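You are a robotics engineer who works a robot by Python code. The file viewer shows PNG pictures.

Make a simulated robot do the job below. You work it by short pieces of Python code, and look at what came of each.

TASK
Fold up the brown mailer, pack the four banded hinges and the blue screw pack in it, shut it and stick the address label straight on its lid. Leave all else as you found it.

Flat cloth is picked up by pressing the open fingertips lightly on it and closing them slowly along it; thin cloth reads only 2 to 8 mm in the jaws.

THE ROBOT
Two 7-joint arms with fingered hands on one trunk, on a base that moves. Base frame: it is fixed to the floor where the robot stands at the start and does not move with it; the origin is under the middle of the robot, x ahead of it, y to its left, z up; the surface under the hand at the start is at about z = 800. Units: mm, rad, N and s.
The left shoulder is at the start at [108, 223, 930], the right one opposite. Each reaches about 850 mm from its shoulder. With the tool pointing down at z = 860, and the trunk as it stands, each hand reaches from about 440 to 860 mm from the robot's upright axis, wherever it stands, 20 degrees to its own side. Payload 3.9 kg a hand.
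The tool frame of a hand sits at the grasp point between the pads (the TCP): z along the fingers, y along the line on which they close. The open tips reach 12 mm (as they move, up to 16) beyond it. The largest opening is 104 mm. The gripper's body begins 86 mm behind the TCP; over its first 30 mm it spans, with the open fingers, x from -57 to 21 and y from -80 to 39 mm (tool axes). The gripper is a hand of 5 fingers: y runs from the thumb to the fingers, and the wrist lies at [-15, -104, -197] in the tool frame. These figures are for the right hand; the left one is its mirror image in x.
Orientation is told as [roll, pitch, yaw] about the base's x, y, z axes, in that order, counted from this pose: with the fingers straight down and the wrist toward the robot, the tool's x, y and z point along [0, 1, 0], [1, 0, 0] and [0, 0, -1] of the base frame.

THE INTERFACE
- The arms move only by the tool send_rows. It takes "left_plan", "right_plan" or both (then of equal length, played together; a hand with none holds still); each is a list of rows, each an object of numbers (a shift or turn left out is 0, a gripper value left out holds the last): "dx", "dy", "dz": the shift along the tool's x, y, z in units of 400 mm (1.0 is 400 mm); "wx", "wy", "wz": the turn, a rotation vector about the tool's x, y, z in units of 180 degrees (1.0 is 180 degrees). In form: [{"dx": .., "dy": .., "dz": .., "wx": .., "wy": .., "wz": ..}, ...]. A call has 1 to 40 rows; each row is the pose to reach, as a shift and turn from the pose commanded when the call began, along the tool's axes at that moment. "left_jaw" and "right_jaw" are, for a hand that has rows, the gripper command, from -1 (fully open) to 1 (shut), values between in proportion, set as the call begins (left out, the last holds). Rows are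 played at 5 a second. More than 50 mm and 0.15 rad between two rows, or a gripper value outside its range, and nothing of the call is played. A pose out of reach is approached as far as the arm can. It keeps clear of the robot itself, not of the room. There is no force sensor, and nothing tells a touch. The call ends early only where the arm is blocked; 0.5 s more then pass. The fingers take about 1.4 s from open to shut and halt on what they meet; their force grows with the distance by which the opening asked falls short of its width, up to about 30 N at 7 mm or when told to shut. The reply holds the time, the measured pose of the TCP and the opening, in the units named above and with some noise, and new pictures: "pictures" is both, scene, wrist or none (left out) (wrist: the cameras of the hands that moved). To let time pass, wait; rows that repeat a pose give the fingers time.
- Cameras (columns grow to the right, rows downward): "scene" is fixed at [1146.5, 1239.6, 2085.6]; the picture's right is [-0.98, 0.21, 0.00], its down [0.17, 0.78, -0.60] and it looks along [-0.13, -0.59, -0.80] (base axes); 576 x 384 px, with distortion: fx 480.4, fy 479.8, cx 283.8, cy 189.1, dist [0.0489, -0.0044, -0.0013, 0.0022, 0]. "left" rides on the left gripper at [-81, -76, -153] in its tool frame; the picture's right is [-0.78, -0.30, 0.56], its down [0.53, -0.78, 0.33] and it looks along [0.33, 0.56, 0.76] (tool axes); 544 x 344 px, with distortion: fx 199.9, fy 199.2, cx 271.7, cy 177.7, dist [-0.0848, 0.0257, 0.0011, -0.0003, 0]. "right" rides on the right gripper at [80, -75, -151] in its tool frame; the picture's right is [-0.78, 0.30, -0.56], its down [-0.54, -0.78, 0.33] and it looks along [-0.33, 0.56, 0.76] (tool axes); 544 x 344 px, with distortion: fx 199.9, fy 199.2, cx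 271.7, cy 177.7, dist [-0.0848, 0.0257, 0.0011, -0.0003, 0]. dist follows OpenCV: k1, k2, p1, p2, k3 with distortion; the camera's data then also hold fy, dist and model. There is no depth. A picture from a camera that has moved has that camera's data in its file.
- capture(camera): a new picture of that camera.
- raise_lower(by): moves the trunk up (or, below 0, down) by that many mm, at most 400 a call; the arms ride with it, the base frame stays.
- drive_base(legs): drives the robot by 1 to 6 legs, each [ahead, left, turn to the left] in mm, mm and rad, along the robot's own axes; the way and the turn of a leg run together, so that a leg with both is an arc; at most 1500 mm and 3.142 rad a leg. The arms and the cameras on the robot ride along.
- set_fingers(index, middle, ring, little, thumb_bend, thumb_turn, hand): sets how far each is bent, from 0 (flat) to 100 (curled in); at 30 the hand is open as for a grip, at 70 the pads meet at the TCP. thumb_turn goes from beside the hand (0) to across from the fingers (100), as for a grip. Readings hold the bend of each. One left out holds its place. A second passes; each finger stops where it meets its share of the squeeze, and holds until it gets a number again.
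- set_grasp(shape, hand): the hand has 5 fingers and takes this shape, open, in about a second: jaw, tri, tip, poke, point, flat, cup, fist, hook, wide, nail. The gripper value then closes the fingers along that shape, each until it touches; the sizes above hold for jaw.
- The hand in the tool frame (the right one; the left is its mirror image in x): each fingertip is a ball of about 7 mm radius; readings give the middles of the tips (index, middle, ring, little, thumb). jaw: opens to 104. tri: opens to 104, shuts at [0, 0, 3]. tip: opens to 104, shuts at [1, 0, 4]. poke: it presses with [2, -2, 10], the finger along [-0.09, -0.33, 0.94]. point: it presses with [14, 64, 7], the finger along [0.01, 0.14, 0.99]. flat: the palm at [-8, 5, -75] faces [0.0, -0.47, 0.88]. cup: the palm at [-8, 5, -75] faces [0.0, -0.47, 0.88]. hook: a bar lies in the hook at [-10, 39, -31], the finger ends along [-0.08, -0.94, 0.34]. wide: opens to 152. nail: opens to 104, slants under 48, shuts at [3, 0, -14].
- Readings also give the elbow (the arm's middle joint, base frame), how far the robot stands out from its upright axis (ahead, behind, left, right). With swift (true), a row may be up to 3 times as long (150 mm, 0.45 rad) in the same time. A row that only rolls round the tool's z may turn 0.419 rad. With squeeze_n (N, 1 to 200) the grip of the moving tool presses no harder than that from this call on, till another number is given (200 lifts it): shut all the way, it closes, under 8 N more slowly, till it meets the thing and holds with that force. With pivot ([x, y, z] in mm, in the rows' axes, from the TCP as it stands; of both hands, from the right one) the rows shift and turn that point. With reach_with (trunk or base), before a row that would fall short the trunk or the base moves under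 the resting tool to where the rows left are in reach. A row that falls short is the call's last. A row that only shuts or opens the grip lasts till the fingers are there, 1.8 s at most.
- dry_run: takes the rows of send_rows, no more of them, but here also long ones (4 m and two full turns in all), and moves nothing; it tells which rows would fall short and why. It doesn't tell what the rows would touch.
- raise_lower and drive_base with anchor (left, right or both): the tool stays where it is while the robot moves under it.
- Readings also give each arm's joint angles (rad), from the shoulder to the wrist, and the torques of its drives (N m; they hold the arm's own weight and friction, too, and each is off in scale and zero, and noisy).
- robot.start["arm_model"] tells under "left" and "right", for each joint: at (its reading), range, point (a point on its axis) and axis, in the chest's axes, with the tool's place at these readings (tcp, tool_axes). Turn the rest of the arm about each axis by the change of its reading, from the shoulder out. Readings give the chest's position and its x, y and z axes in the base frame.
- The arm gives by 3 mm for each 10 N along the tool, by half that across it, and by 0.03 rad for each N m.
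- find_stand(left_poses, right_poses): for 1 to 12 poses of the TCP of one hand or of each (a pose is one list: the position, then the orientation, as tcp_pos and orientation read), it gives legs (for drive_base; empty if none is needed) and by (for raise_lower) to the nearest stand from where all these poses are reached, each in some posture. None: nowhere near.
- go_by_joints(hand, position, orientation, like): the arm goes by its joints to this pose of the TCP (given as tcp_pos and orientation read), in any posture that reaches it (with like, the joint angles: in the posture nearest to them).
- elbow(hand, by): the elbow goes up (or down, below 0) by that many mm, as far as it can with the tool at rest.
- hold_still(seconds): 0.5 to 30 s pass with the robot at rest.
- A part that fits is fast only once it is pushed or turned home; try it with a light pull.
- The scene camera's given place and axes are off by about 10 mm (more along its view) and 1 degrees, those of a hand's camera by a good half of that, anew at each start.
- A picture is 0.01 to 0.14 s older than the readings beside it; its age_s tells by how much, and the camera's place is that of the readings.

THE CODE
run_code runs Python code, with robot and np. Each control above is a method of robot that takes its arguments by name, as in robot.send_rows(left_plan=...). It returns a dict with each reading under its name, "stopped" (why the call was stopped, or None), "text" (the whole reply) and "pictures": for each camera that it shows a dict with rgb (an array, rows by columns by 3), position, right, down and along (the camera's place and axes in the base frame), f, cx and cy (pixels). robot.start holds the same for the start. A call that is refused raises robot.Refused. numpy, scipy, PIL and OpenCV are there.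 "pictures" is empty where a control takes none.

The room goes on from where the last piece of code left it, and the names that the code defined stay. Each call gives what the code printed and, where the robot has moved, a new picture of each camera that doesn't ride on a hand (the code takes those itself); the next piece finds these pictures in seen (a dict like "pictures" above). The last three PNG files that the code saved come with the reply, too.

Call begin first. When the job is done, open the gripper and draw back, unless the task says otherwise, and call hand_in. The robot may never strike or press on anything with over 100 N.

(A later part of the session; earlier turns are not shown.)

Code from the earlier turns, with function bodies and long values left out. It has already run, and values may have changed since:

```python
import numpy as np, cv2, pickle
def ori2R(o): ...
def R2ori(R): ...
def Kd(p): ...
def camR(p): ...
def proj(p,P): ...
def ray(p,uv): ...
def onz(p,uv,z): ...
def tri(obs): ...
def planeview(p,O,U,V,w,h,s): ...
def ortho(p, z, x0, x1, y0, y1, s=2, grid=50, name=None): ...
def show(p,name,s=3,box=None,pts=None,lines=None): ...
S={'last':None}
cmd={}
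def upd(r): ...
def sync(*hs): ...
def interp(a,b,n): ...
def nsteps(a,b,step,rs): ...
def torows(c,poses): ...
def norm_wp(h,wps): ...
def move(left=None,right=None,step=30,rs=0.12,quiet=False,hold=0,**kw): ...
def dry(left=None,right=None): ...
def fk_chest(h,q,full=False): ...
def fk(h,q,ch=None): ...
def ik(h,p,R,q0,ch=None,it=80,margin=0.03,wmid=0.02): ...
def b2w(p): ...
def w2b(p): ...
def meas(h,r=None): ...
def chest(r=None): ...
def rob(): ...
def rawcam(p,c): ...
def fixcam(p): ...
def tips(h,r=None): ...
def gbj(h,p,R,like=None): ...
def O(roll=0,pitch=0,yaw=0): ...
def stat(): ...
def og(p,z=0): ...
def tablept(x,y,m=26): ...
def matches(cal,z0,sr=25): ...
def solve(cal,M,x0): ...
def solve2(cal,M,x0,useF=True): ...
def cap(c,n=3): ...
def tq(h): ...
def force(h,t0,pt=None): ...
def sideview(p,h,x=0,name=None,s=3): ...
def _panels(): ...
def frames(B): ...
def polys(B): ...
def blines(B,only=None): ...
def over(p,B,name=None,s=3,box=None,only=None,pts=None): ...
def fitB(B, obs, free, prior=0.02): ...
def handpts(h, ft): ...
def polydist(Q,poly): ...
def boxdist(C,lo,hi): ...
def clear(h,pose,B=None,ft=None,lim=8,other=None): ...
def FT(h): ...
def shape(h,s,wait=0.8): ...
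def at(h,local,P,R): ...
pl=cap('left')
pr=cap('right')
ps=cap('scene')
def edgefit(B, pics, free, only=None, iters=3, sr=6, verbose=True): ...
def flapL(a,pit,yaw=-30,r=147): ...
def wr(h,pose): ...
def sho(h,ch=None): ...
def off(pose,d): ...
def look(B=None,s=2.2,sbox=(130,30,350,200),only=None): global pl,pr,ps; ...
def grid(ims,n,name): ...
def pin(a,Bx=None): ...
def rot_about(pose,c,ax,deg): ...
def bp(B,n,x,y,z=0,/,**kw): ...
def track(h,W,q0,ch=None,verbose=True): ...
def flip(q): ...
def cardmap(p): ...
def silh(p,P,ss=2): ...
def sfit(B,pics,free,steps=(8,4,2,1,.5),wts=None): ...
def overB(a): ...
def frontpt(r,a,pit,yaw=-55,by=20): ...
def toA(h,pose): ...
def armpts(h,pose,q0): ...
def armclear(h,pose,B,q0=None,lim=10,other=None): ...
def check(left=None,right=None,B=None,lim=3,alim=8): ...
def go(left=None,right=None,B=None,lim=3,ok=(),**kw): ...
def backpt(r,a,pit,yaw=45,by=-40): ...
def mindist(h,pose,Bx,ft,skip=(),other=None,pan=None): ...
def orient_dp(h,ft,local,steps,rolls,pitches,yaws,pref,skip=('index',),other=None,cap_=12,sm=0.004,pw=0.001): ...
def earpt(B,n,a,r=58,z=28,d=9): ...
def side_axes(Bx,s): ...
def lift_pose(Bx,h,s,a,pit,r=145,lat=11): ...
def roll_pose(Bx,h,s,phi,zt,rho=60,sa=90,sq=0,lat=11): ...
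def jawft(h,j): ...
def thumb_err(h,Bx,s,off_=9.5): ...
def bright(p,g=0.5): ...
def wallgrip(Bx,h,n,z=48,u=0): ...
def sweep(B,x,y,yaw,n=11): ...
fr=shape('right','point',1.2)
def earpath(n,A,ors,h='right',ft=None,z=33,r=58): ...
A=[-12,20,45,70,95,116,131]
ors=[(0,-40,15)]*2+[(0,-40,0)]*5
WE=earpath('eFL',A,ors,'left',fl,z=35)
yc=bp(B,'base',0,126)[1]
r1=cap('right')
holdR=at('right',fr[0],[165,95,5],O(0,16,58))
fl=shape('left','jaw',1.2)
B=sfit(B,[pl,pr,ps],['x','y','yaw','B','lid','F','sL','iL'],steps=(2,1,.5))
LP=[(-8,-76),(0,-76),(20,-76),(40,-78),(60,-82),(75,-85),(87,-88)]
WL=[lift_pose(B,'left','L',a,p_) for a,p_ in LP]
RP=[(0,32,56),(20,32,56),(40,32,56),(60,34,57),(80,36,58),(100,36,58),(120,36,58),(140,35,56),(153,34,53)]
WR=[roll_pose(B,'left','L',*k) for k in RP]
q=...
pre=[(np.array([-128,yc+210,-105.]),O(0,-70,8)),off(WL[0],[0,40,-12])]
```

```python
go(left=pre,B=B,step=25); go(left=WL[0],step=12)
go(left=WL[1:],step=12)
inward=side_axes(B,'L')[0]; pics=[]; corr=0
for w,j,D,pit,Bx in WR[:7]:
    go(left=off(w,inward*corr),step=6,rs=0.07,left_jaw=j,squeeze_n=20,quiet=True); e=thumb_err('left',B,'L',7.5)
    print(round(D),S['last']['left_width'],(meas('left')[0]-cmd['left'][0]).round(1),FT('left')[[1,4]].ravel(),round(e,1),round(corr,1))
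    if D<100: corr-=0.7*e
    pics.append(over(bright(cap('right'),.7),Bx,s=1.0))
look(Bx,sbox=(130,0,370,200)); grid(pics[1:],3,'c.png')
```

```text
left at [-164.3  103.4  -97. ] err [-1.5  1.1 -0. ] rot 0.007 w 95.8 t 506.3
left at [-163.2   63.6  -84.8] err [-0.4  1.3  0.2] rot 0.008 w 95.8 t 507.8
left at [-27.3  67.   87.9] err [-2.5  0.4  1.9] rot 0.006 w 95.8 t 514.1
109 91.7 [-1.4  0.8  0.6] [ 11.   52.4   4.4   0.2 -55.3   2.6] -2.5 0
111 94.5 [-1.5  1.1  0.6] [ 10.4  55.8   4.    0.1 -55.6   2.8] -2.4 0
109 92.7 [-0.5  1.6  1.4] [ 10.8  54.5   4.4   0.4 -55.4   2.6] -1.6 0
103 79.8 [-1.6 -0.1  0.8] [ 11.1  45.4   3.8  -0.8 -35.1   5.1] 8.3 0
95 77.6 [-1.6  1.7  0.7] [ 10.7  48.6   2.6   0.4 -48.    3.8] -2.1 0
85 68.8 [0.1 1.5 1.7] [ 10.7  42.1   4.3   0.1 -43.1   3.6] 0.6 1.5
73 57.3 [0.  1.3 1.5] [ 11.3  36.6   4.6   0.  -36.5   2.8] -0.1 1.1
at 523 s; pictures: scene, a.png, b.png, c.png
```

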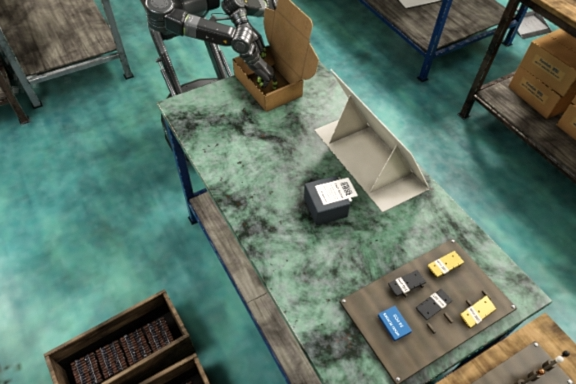

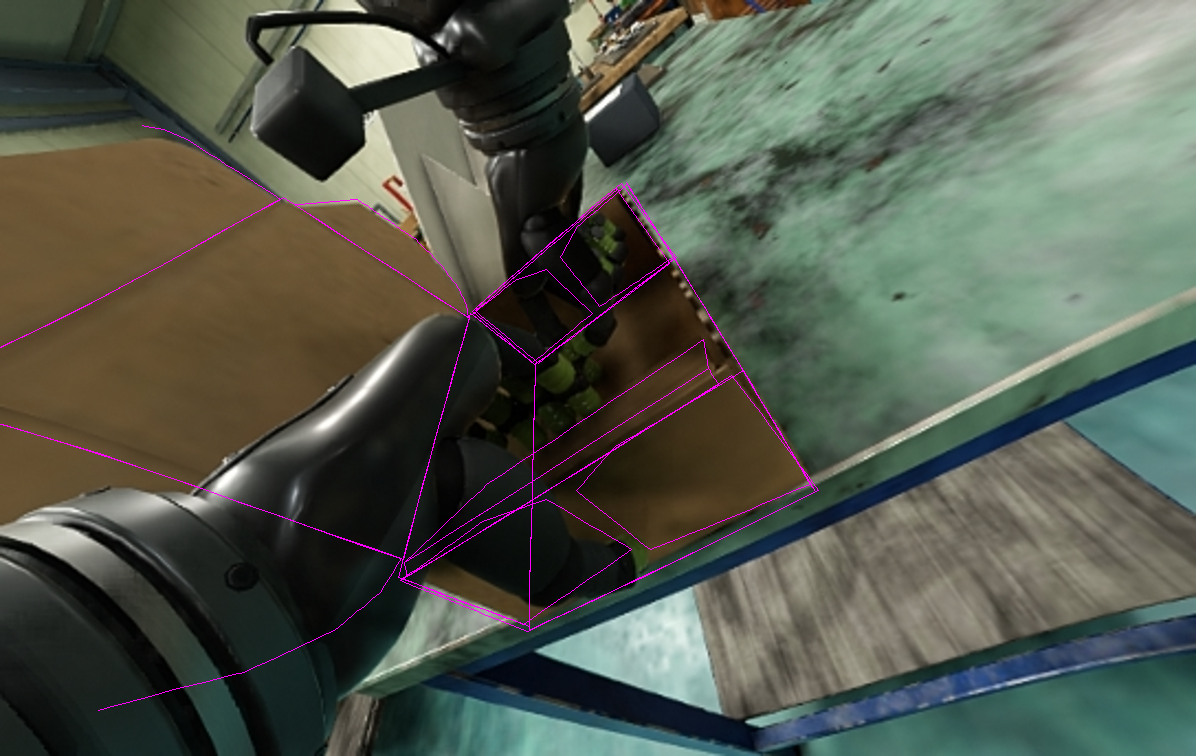

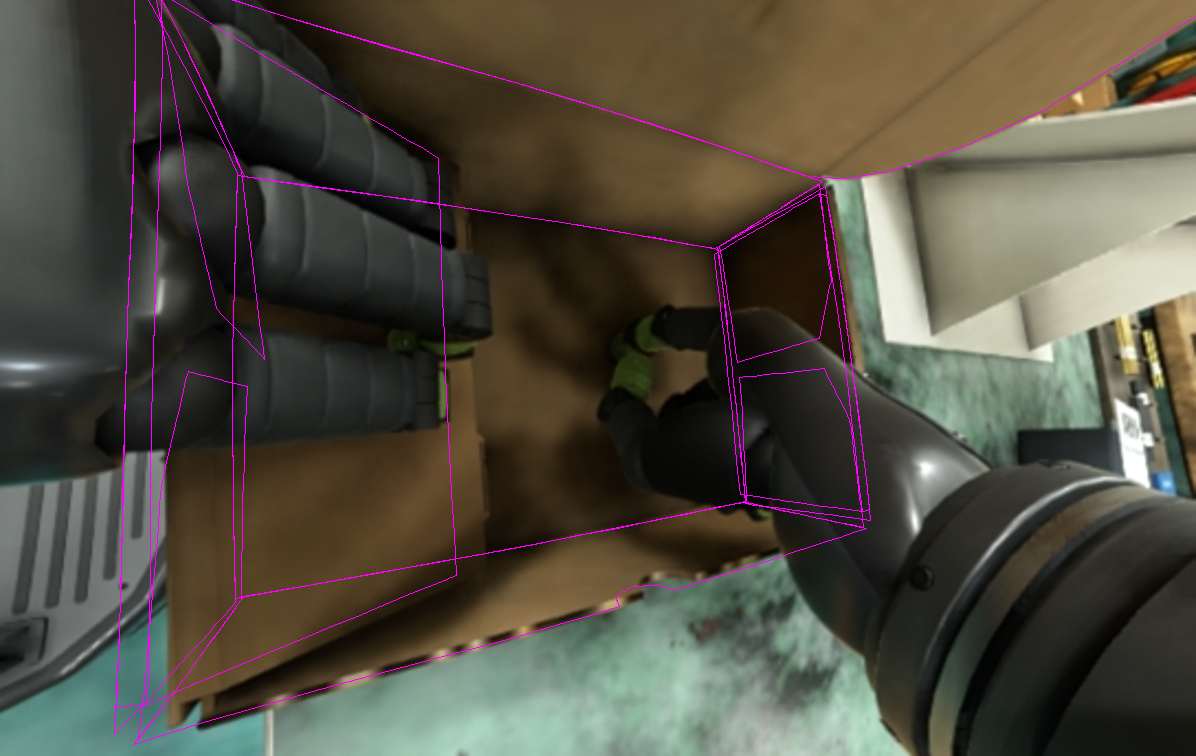

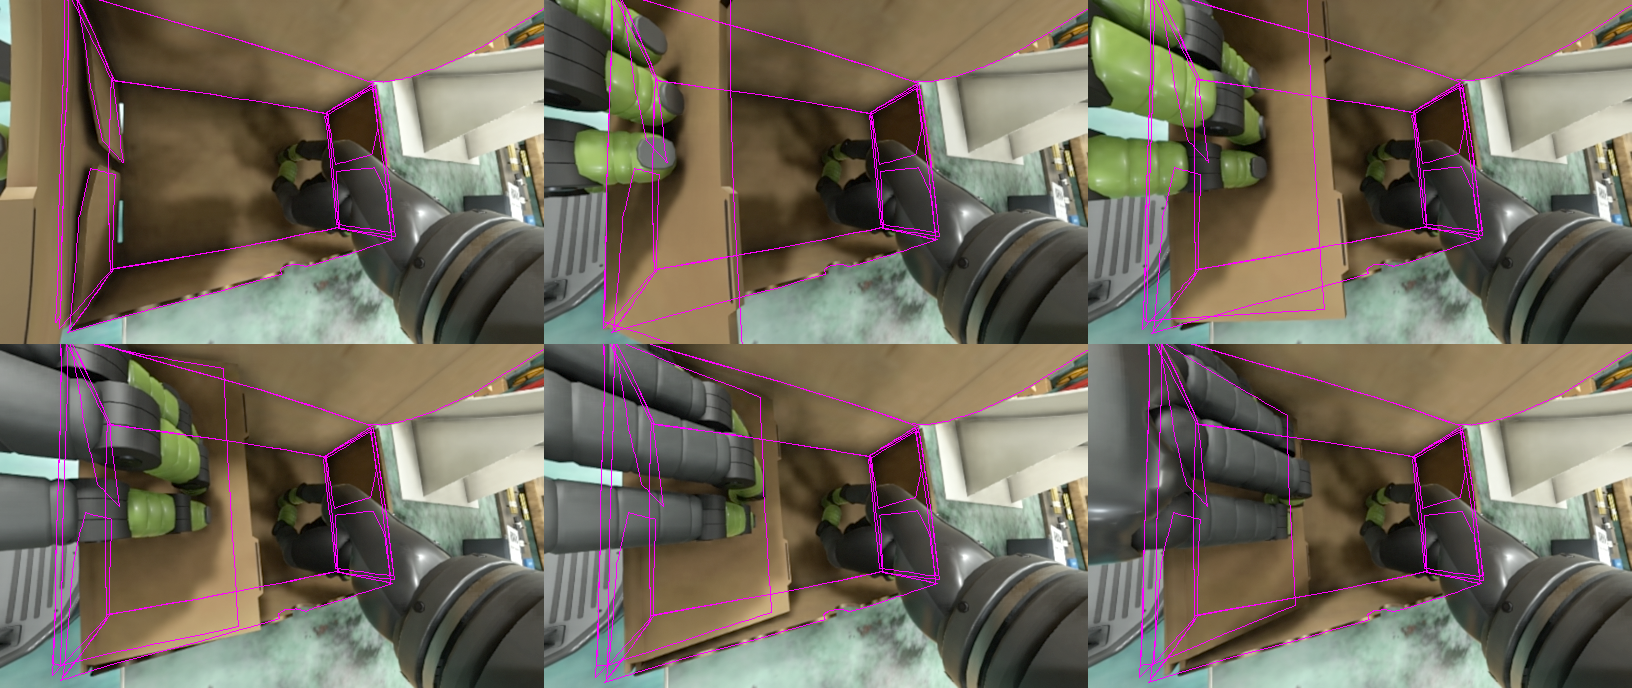

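```python
import inspect
print(B)
stat()
look(B)
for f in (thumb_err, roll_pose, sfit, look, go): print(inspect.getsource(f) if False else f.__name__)
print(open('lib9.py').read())
```

```text
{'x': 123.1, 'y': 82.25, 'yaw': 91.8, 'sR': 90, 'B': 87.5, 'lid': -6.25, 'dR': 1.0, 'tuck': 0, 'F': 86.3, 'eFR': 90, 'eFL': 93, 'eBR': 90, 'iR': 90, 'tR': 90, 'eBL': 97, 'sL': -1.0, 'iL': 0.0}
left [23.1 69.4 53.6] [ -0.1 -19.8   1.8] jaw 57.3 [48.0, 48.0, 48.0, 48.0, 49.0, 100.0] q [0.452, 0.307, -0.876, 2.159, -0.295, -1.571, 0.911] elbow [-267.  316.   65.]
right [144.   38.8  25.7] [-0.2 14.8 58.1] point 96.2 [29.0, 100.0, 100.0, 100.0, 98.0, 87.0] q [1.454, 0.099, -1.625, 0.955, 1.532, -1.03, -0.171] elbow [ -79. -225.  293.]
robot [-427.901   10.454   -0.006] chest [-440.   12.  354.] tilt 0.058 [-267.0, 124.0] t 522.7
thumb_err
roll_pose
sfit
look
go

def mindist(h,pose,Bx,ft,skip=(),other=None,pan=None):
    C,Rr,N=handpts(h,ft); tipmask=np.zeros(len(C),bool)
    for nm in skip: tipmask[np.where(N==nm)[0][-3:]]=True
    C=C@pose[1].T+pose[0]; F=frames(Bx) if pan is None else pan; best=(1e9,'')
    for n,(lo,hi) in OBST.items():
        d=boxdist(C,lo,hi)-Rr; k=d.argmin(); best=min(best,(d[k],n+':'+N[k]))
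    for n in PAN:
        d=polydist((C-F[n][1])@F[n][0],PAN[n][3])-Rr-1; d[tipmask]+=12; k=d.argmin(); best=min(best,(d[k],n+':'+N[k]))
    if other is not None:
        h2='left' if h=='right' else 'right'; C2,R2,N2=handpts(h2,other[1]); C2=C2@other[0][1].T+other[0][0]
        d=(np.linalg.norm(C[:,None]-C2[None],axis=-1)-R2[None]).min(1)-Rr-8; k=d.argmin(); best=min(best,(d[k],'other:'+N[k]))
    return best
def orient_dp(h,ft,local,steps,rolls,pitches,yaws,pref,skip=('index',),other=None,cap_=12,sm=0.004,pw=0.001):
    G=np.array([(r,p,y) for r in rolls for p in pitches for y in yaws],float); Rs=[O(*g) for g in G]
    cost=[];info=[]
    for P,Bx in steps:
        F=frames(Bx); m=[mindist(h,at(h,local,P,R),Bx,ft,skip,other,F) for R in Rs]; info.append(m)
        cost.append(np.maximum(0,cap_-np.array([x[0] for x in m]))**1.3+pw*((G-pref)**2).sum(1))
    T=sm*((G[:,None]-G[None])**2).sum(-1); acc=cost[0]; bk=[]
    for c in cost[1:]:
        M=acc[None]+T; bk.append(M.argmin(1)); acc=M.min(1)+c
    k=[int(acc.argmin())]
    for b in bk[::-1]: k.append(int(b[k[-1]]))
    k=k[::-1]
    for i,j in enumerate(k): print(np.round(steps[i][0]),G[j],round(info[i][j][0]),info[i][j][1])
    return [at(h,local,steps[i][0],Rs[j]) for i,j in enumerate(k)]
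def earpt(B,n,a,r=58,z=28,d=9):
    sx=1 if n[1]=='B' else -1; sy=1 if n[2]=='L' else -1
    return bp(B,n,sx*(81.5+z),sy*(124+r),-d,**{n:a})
at 523 s; pictures: a.png, b.png, c.png
```

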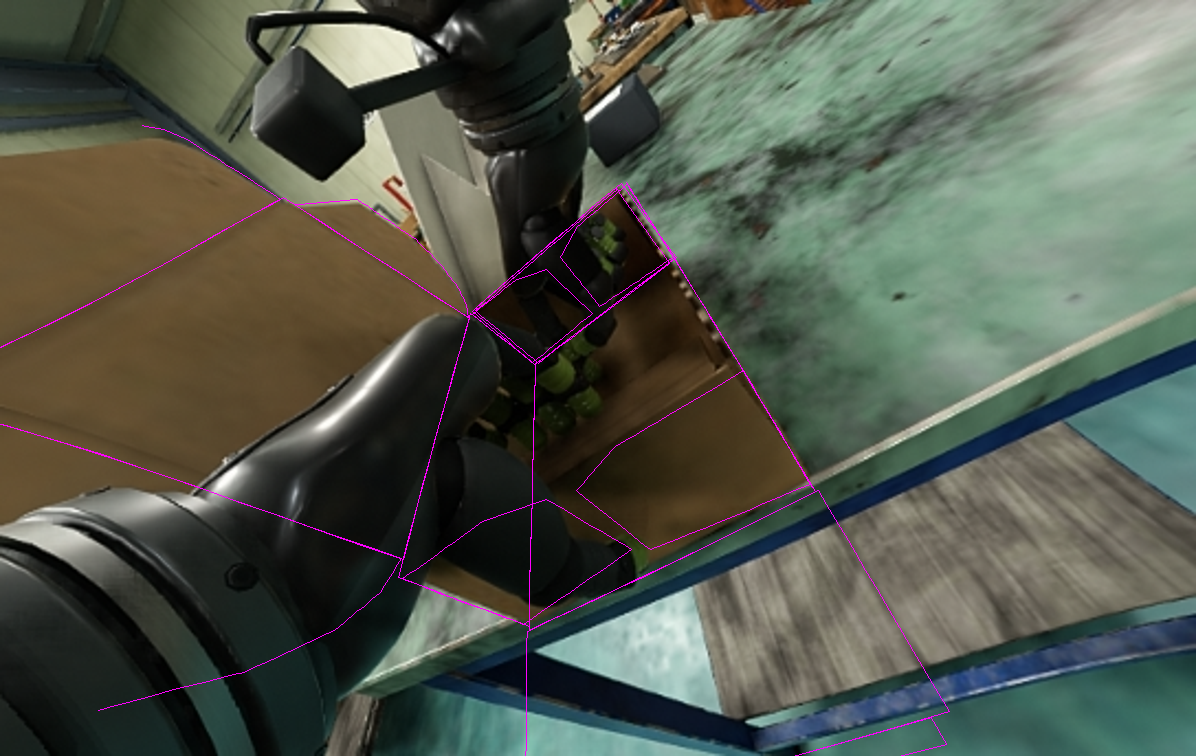

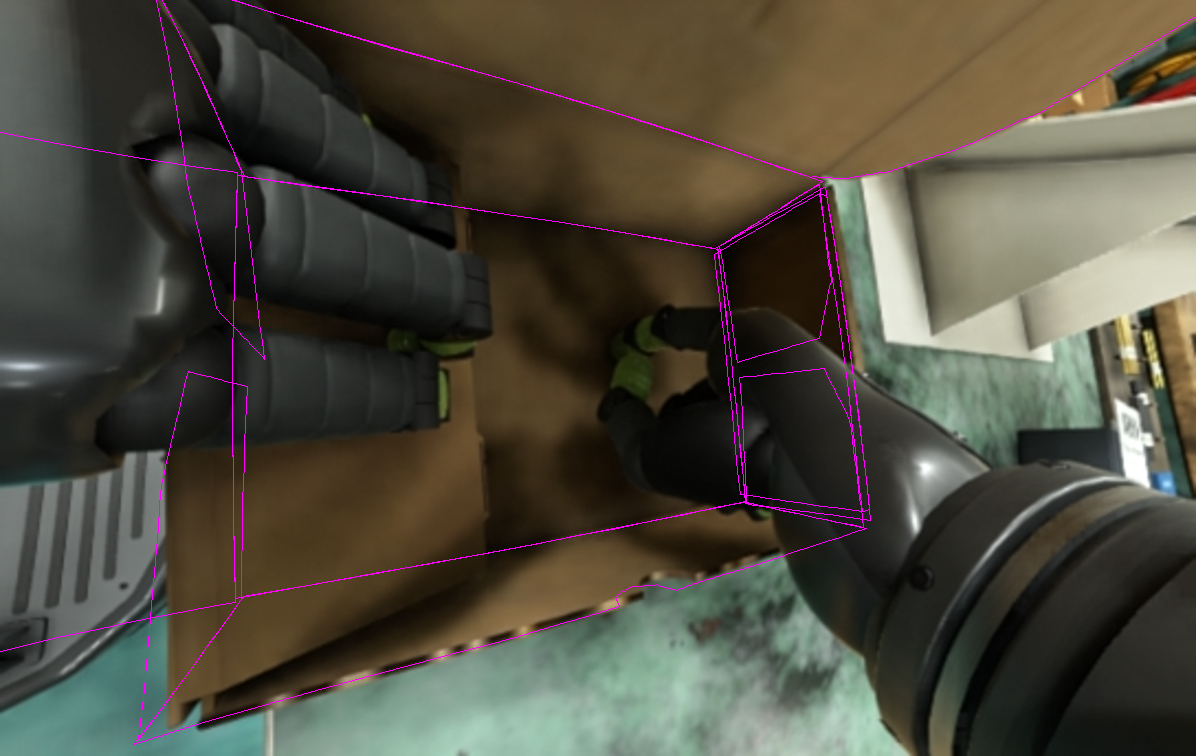

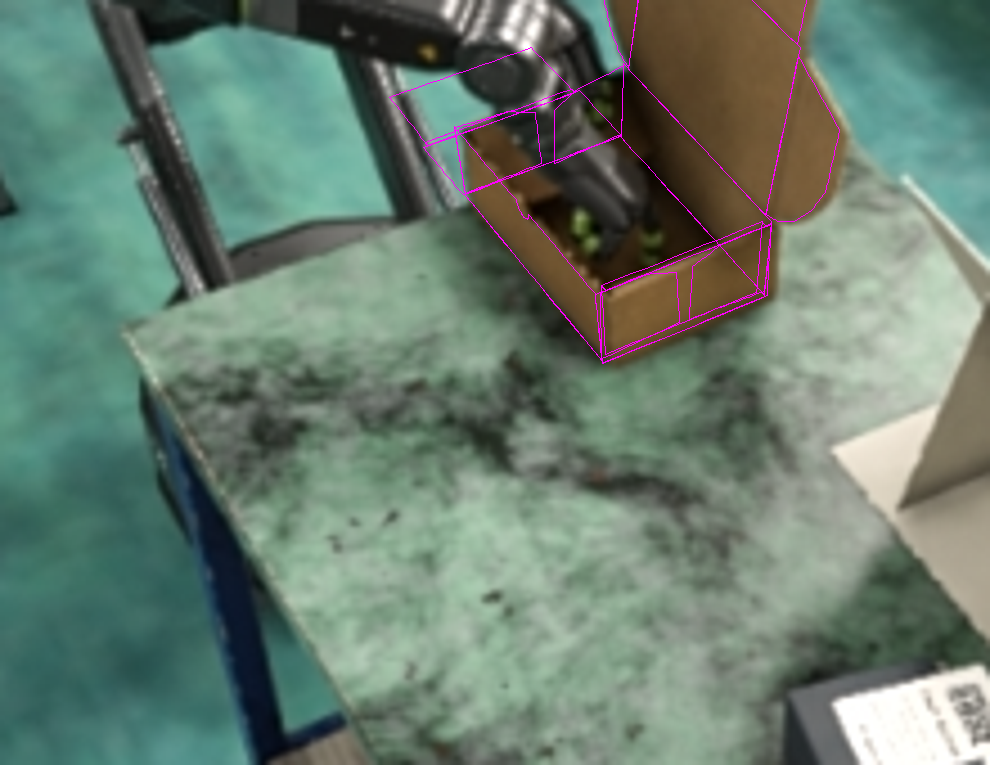

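```python
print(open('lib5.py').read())
B.update(sL=90,tL=60,iL=60)
B2=sfit(B,[pl,pr,ps],['x','y','yaw','B','lid','F'])
over(pr,B2,'b.png',2.2); over(ps,B2,'c.png',4.5,(130,30,350,200)); over(pl,B2,'a.png',2.2)
print(thumb_err('left',B2,'L',0) if True else '')
print(tips('left').round(1)); print(tips('right').round(1))
```

```text
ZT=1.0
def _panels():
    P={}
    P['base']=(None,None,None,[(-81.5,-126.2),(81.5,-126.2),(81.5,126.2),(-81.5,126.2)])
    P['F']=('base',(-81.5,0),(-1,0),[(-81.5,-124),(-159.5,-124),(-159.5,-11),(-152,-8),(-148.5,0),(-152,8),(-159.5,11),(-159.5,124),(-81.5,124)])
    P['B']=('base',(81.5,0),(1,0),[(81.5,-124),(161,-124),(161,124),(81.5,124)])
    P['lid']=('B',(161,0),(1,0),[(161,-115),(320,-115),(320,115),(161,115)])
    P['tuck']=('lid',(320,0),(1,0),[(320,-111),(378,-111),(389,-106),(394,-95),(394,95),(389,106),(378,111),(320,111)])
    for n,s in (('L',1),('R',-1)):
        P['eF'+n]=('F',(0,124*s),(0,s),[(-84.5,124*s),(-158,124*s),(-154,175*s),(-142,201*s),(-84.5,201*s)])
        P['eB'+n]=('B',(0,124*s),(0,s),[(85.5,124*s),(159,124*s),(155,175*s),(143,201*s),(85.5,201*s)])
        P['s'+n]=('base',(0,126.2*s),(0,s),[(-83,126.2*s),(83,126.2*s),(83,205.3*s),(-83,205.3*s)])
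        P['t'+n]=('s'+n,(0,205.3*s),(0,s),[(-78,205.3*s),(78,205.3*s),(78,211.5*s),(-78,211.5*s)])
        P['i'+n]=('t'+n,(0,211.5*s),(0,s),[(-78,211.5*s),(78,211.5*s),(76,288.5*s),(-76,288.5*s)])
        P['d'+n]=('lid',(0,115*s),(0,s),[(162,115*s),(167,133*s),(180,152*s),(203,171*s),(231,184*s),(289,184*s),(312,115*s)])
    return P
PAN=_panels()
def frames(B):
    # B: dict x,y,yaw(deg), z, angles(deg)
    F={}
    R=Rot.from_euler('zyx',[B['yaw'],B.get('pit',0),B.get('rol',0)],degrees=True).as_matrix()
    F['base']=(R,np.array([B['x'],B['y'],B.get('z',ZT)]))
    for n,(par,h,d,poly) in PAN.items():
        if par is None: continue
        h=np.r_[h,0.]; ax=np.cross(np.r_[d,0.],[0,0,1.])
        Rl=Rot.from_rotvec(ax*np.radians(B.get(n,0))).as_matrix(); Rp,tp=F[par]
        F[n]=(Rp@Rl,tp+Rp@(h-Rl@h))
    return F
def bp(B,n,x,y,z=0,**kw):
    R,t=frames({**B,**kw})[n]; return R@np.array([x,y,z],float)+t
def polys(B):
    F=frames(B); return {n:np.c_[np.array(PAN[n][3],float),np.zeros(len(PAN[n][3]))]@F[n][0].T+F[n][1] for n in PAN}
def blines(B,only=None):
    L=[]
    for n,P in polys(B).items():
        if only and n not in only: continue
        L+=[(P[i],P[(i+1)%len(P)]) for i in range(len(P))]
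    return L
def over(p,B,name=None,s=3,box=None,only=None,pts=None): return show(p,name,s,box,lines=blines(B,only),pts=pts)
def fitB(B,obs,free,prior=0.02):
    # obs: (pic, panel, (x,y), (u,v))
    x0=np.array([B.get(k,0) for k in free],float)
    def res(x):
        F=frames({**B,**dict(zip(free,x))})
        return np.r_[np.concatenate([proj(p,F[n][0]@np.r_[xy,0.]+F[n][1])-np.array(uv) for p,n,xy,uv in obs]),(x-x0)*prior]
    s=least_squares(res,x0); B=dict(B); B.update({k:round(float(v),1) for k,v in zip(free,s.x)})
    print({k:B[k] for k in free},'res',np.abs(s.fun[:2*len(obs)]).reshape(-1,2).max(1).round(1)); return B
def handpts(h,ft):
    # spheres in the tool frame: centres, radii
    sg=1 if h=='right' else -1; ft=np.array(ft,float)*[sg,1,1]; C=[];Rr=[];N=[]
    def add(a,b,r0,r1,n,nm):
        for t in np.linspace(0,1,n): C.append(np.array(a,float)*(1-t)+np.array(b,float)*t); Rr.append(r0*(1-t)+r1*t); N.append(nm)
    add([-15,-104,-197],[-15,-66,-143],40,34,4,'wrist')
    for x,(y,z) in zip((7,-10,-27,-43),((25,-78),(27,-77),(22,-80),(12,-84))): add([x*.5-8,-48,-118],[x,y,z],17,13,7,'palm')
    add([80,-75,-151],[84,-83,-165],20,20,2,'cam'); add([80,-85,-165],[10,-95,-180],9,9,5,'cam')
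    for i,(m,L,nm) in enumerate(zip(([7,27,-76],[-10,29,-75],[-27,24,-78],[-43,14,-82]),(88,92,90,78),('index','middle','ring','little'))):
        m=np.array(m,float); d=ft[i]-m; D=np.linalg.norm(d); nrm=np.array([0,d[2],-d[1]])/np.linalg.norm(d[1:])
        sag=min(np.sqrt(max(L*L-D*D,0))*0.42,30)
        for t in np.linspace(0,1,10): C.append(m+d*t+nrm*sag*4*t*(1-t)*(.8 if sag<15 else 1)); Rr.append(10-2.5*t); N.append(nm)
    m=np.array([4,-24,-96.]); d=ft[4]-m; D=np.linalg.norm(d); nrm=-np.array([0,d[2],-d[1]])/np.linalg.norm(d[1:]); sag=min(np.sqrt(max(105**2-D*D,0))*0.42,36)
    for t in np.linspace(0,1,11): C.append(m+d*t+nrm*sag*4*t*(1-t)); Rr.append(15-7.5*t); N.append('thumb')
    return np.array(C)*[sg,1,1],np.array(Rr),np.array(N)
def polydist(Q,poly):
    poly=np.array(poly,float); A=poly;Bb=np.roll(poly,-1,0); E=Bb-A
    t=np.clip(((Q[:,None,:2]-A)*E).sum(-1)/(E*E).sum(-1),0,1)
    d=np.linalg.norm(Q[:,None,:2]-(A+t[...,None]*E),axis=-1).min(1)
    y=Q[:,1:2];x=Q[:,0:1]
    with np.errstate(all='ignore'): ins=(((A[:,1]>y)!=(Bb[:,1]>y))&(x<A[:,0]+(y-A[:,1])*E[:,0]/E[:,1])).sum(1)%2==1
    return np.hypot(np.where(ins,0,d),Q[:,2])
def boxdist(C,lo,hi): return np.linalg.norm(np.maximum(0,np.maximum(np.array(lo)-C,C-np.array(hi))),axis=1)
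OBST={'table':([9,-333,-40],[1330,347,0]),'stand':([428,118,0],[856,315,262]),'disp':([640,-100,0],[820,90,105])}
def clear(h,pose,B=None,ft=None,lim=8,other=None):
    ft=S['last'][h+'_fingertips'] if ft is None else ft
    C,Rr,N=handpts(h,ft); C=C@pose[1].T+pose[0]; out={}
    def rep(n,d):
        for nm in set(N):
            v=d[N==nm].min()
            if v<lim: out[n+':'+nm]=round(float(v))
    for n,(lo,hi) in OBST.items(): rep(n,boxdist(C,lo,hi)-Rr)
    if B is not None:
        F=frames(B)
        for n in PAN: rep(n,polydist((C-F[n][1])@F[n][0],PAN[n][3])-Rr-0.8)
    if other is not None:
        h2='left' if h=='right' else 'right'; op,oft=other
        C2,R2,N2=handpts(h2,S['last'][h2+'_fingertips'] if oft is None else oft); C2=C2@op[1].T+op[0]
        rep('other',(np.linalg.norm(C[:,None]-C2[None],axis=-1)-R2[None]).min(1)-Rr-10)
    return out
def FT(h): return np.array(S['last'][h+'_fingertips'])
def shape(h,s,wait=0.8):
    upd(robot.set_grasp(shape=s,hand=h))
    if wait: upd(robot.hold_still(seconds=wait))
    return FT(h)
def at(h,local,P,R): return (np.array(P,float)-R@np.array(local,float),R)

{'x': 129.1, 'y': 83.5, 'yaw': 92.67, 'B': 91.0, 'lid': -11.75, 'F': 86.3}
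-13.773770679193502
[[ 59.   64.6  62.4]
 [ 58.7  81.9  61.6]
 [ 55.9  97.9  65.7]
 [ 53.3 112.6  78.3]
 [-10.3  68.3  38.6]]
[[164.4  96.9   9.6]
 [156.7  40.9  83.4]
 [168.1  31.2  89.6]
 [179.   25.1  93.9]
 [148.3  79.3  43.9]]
at 523 s; pictures: b.png, c.png, a.png
```

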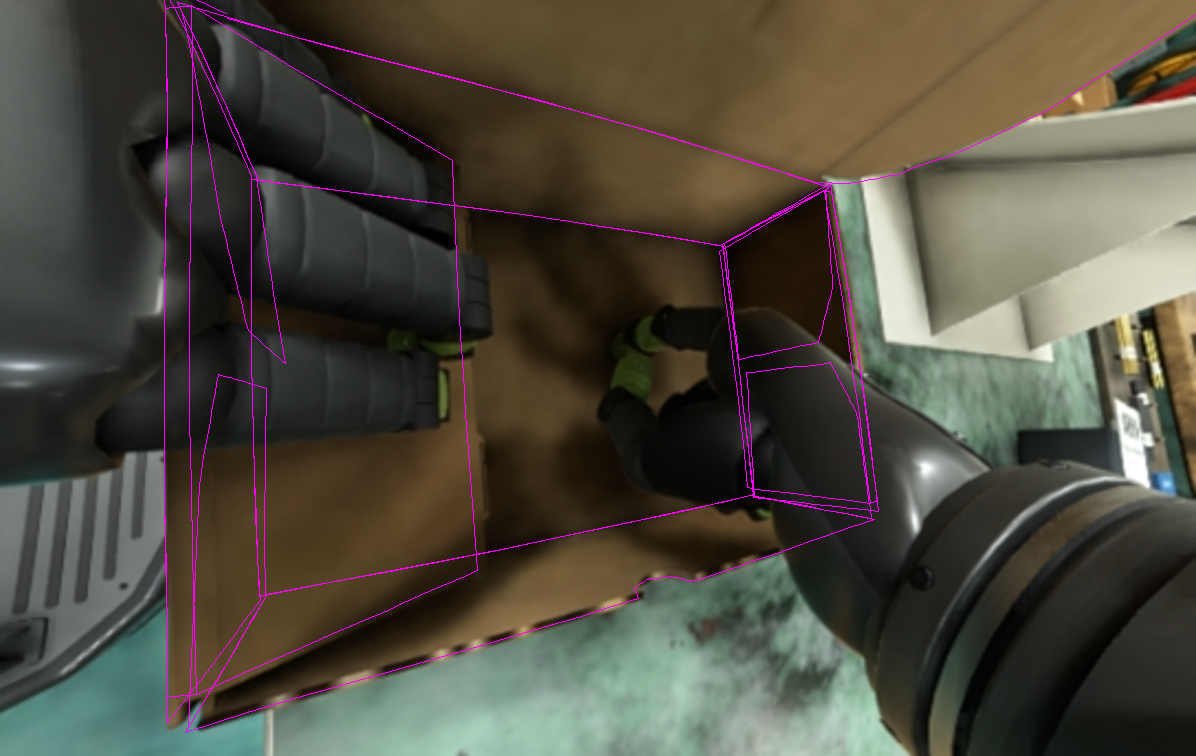

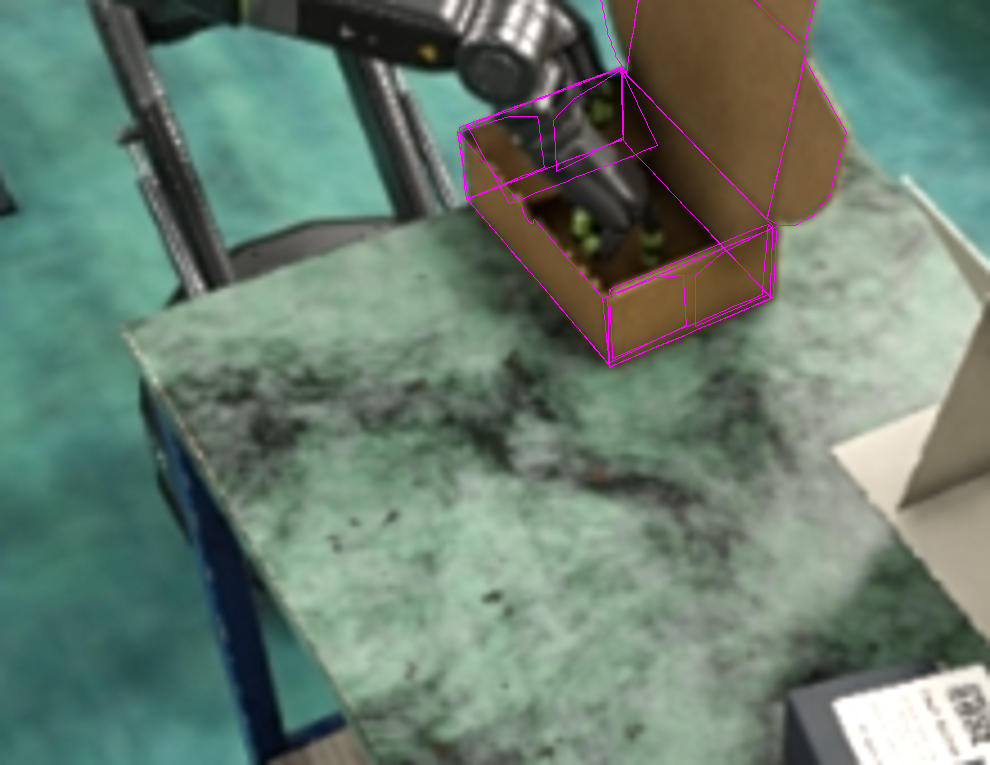

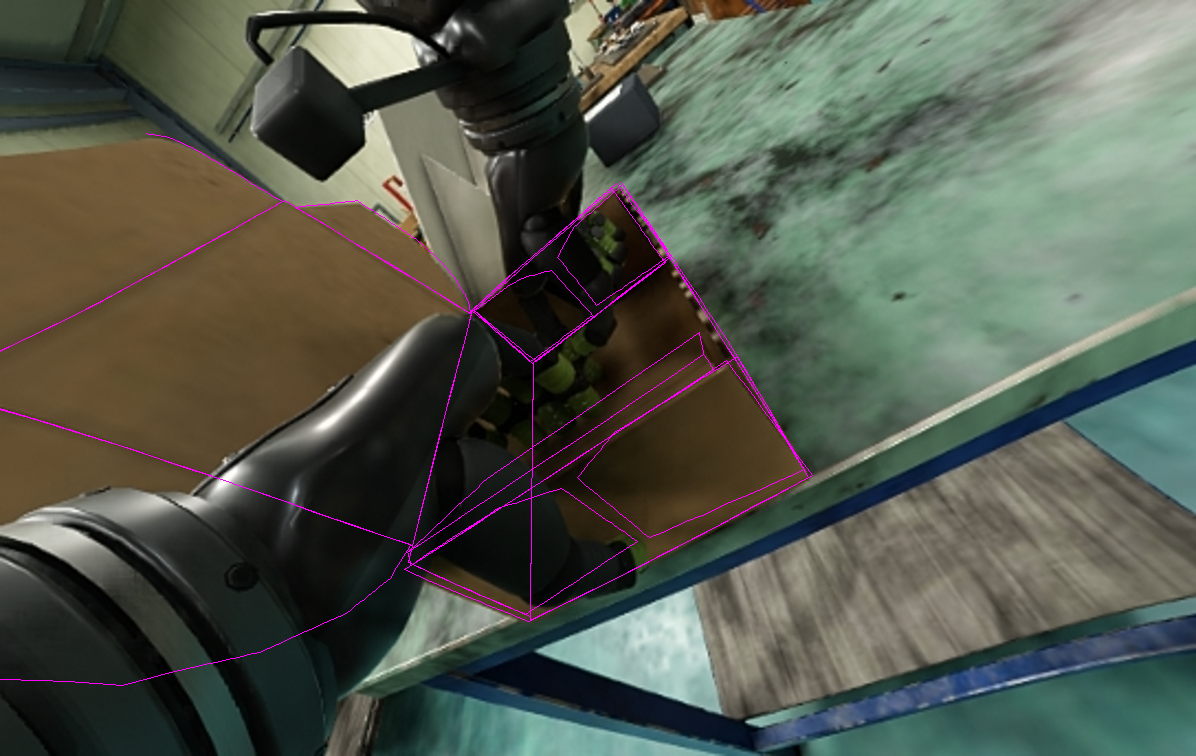

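```python
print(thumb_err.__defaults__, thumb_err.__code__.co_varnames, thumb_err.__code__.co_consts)
B.update(x=128,y=83,yaw=92.3,B=89,lid=-8.5)
corr=4.5
w=WR[7]
go(left=off(w[0],inward*corr),left_jaw=float(w[1]),squeeze_n=20,step=4,rs=0.06,hold=2)
print(tips('left').round(1), thumb_err('left',B,'L',0))
B.update(tL=70,iL=70)
look(B)
```

```text
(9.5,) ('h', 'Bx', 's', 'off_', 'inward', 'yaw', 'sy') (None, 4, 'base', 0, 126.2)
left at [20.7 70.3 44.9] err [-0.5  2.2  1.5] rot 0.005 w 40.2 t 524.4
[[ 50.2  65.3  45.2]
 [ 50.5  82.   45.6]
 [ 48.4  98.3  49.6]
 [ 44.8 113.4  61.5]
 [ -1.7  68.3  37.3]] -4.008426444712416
at 525 s; pictures: scene, a.png, b.png, c.png
```

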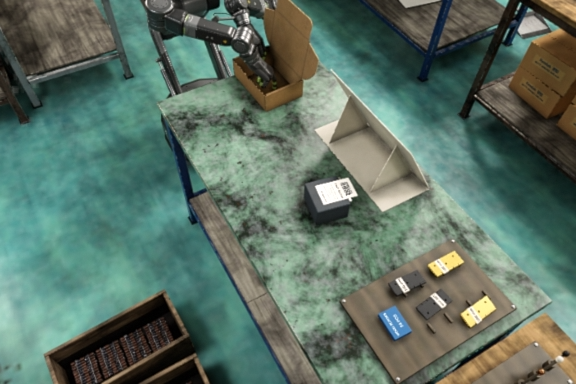

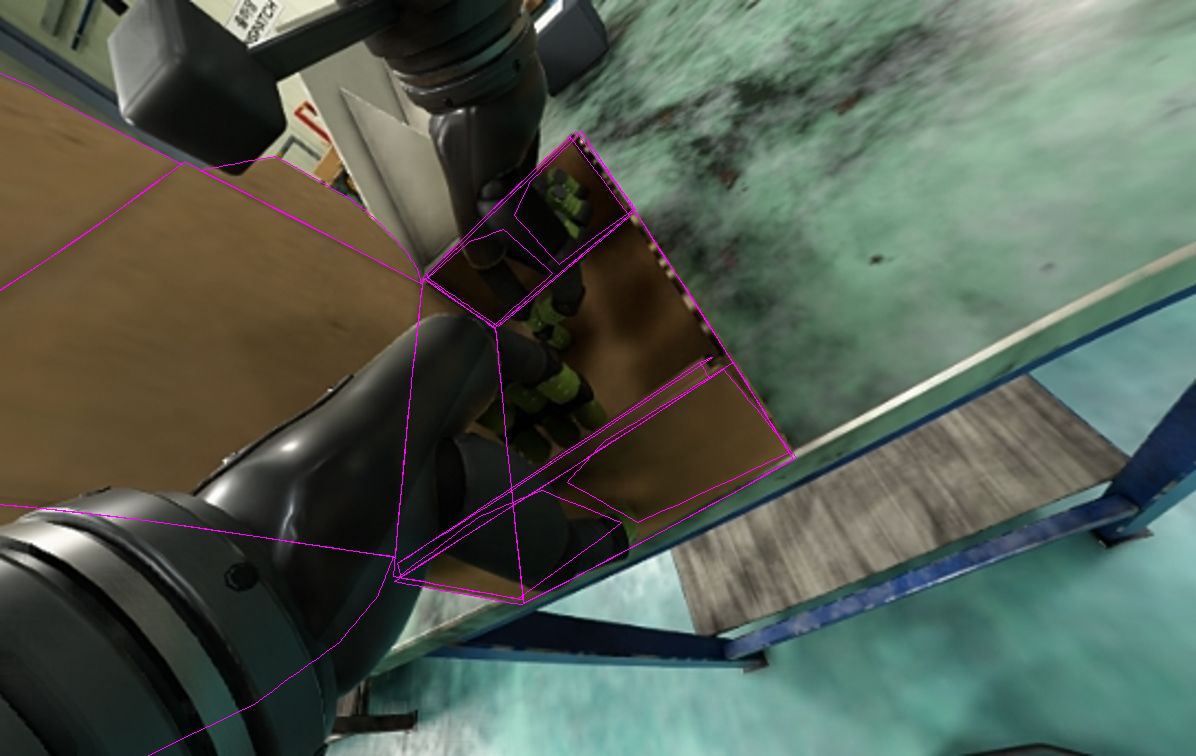

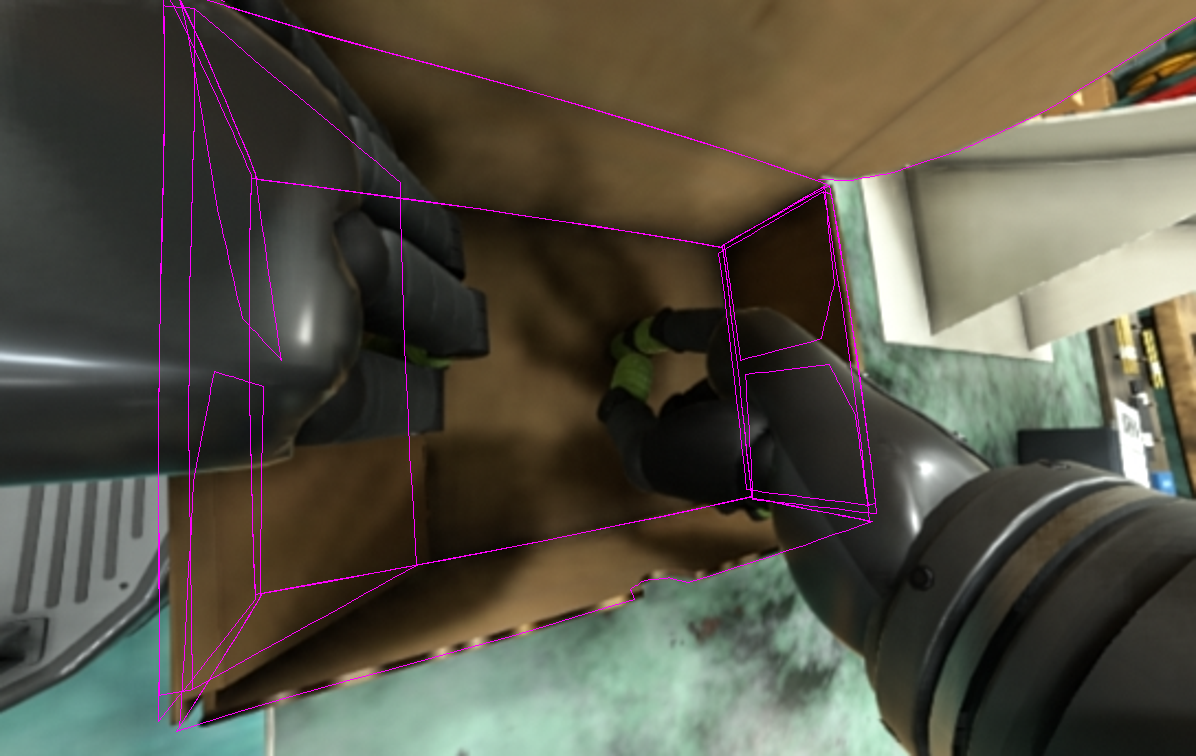

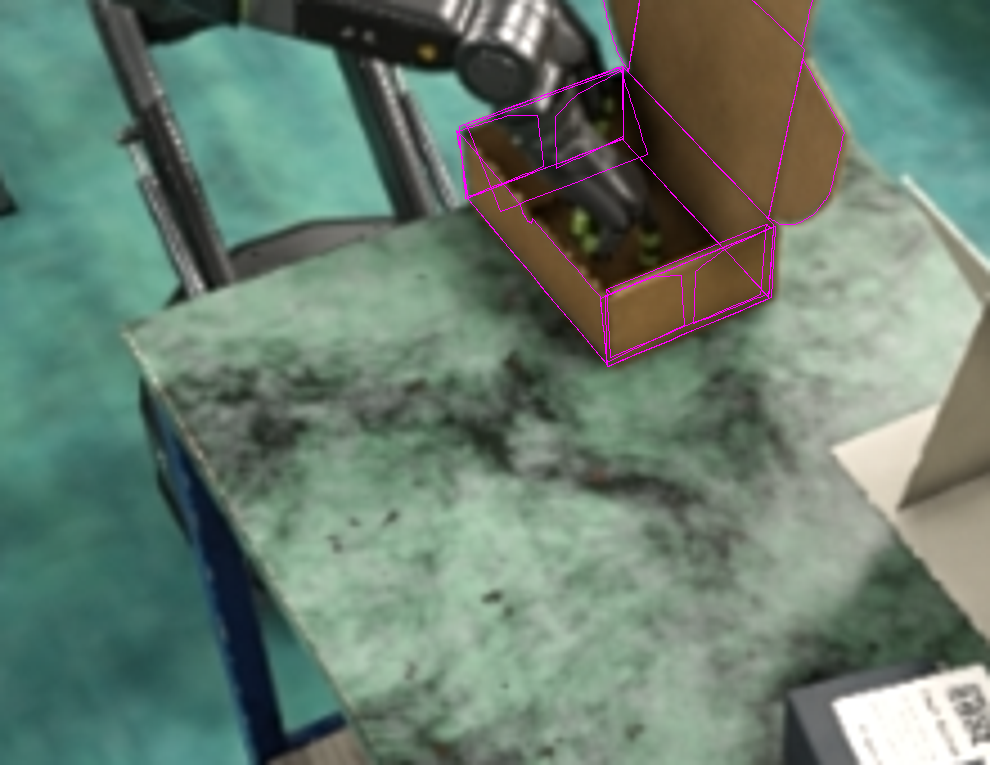

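```python
corr=1.5
w=WR[8]
go(left=off(w[0],inward*corr),left_jaw=float(w[1]),squeeze_n=20,step=3,rs=0.05,hold=2)
print(tips('left').round(1), thumb_err('left',B,'L'))
B.update(tL=76.5,iL=76.5)
look(B)
```

```text
left at [12.9 69.  38.4] err [-0.3  1.2 -1.2] rot 0.006 w 25.5 t 526.1
[[ 34.9  63.4  36. ]
 [ 35.   80.7  35.6]
 [ 34.8  96.4  40.9]
 [ 30.2 113.4  51.5]
 [ -3.5  68.4  35.2]] 3.7143085680071417
at 526 s; pictures: scene, a.png, b.png, c.png
```

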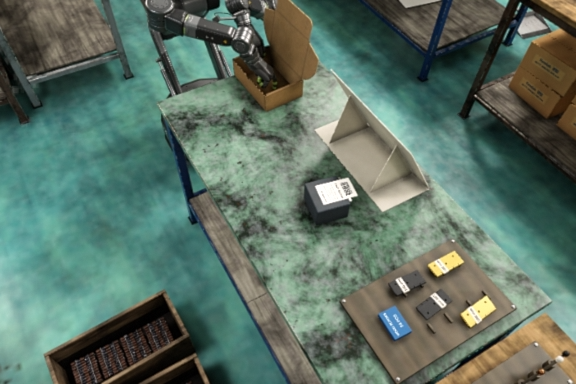

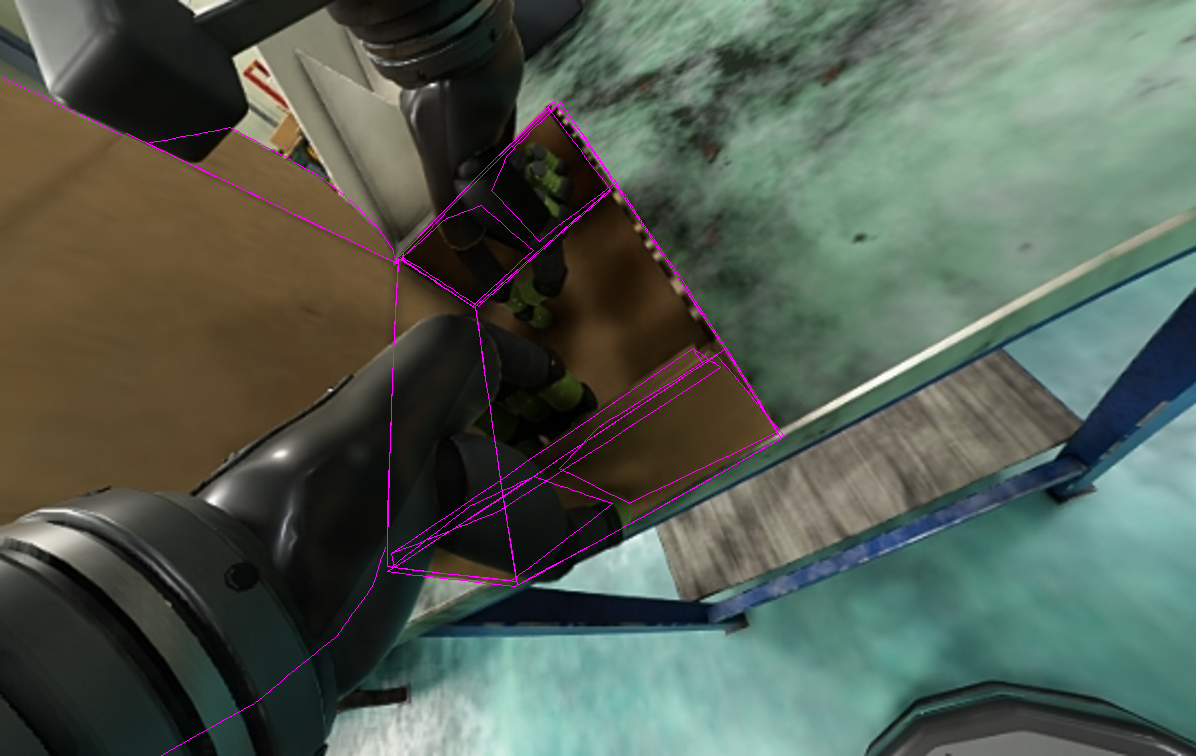

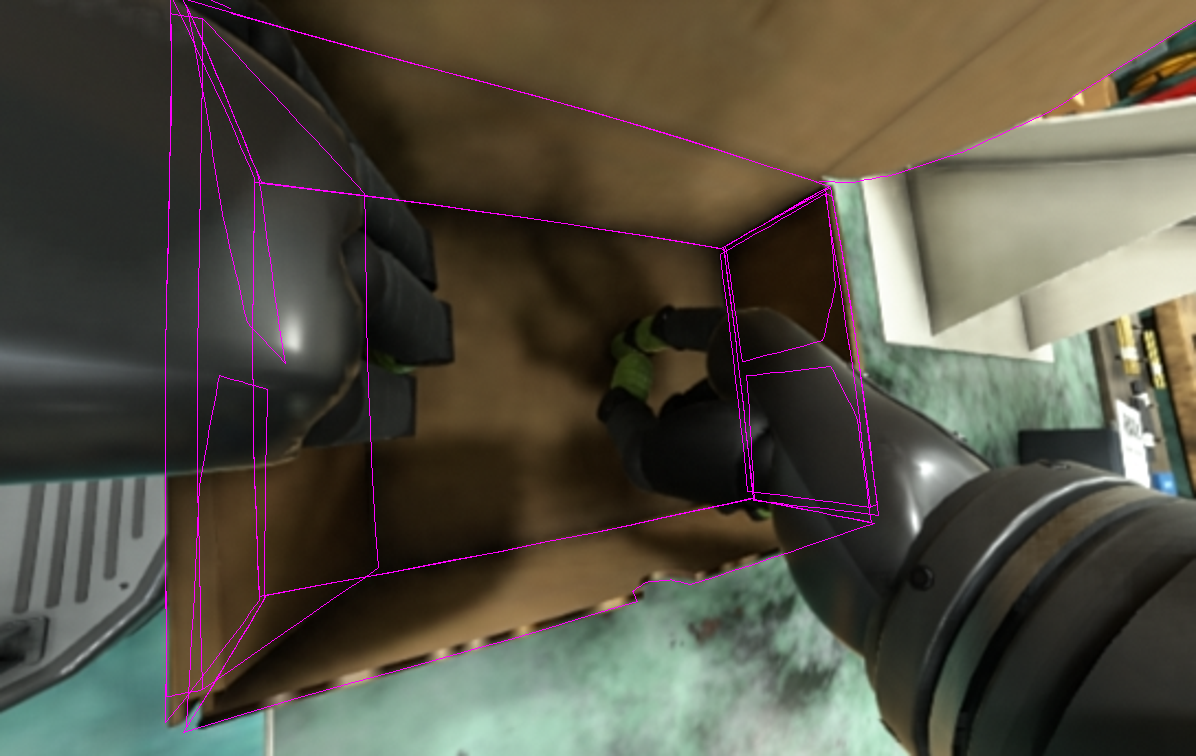

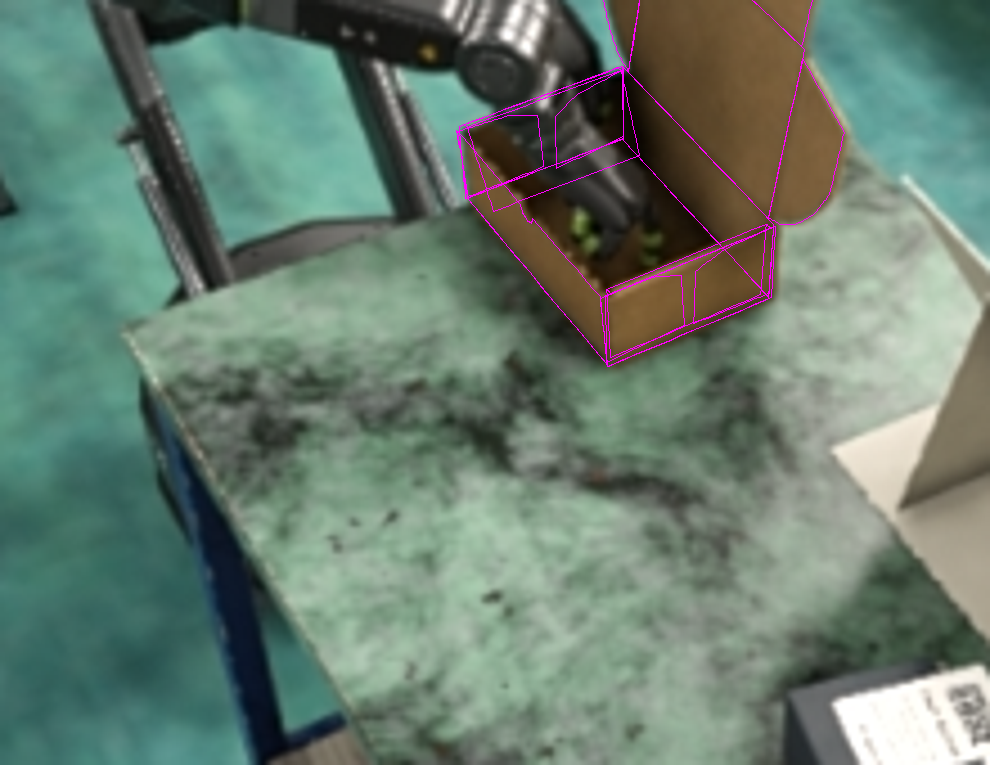

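```python
p0,Rj=cmd['left']
Rf=O(0,-1,2.3)
go(left=(p0-inward*3+[0,0,2],Rf),left_jaw=0.68,squeeze_n=30,step=1.5,rs=0.02,hold=1)
print(tips('left').round(1), thumb_err('left',B,'L'))
go(left=(p0-inward*6+[0,0,3],Rf),left_jaw=1,squeeze_n=30,step=1.5,rs=0.02,hold=3)
print(tips('left').round(1), thumb_err('left',B,'L'))
B.update(tL=88,iL=88)
look(B)
```

```text
left at [ 9.5 68.  42. ] err [-0.6  0.3  0.4] rot 0.007 w 20.7 t 528.3
[[ 28.7  63.3  37.9]
 [ 29.3  79.8  38.6]
 [ 27.7  95.4  41.8]
 [ 24.  111.4  53.3]
 [ -3.5  67.3  39.8]] 3.664293871063073
left at [ 6.8 69.7 42.8] err [-0.3  2.1  0.2] rot 0.005 w 16.8 t 529.7
[[ 24.3  64.3  38.6]
 [ 24.2  81.4  39.5]
 [ 23.3  96.7  42.9]
 [ 19.  114.   54.8]
 [ -2.9  70.   40.9]] 4.336925579879153
at 531 s; pictures: scene, a.png, b.png, c.png
```

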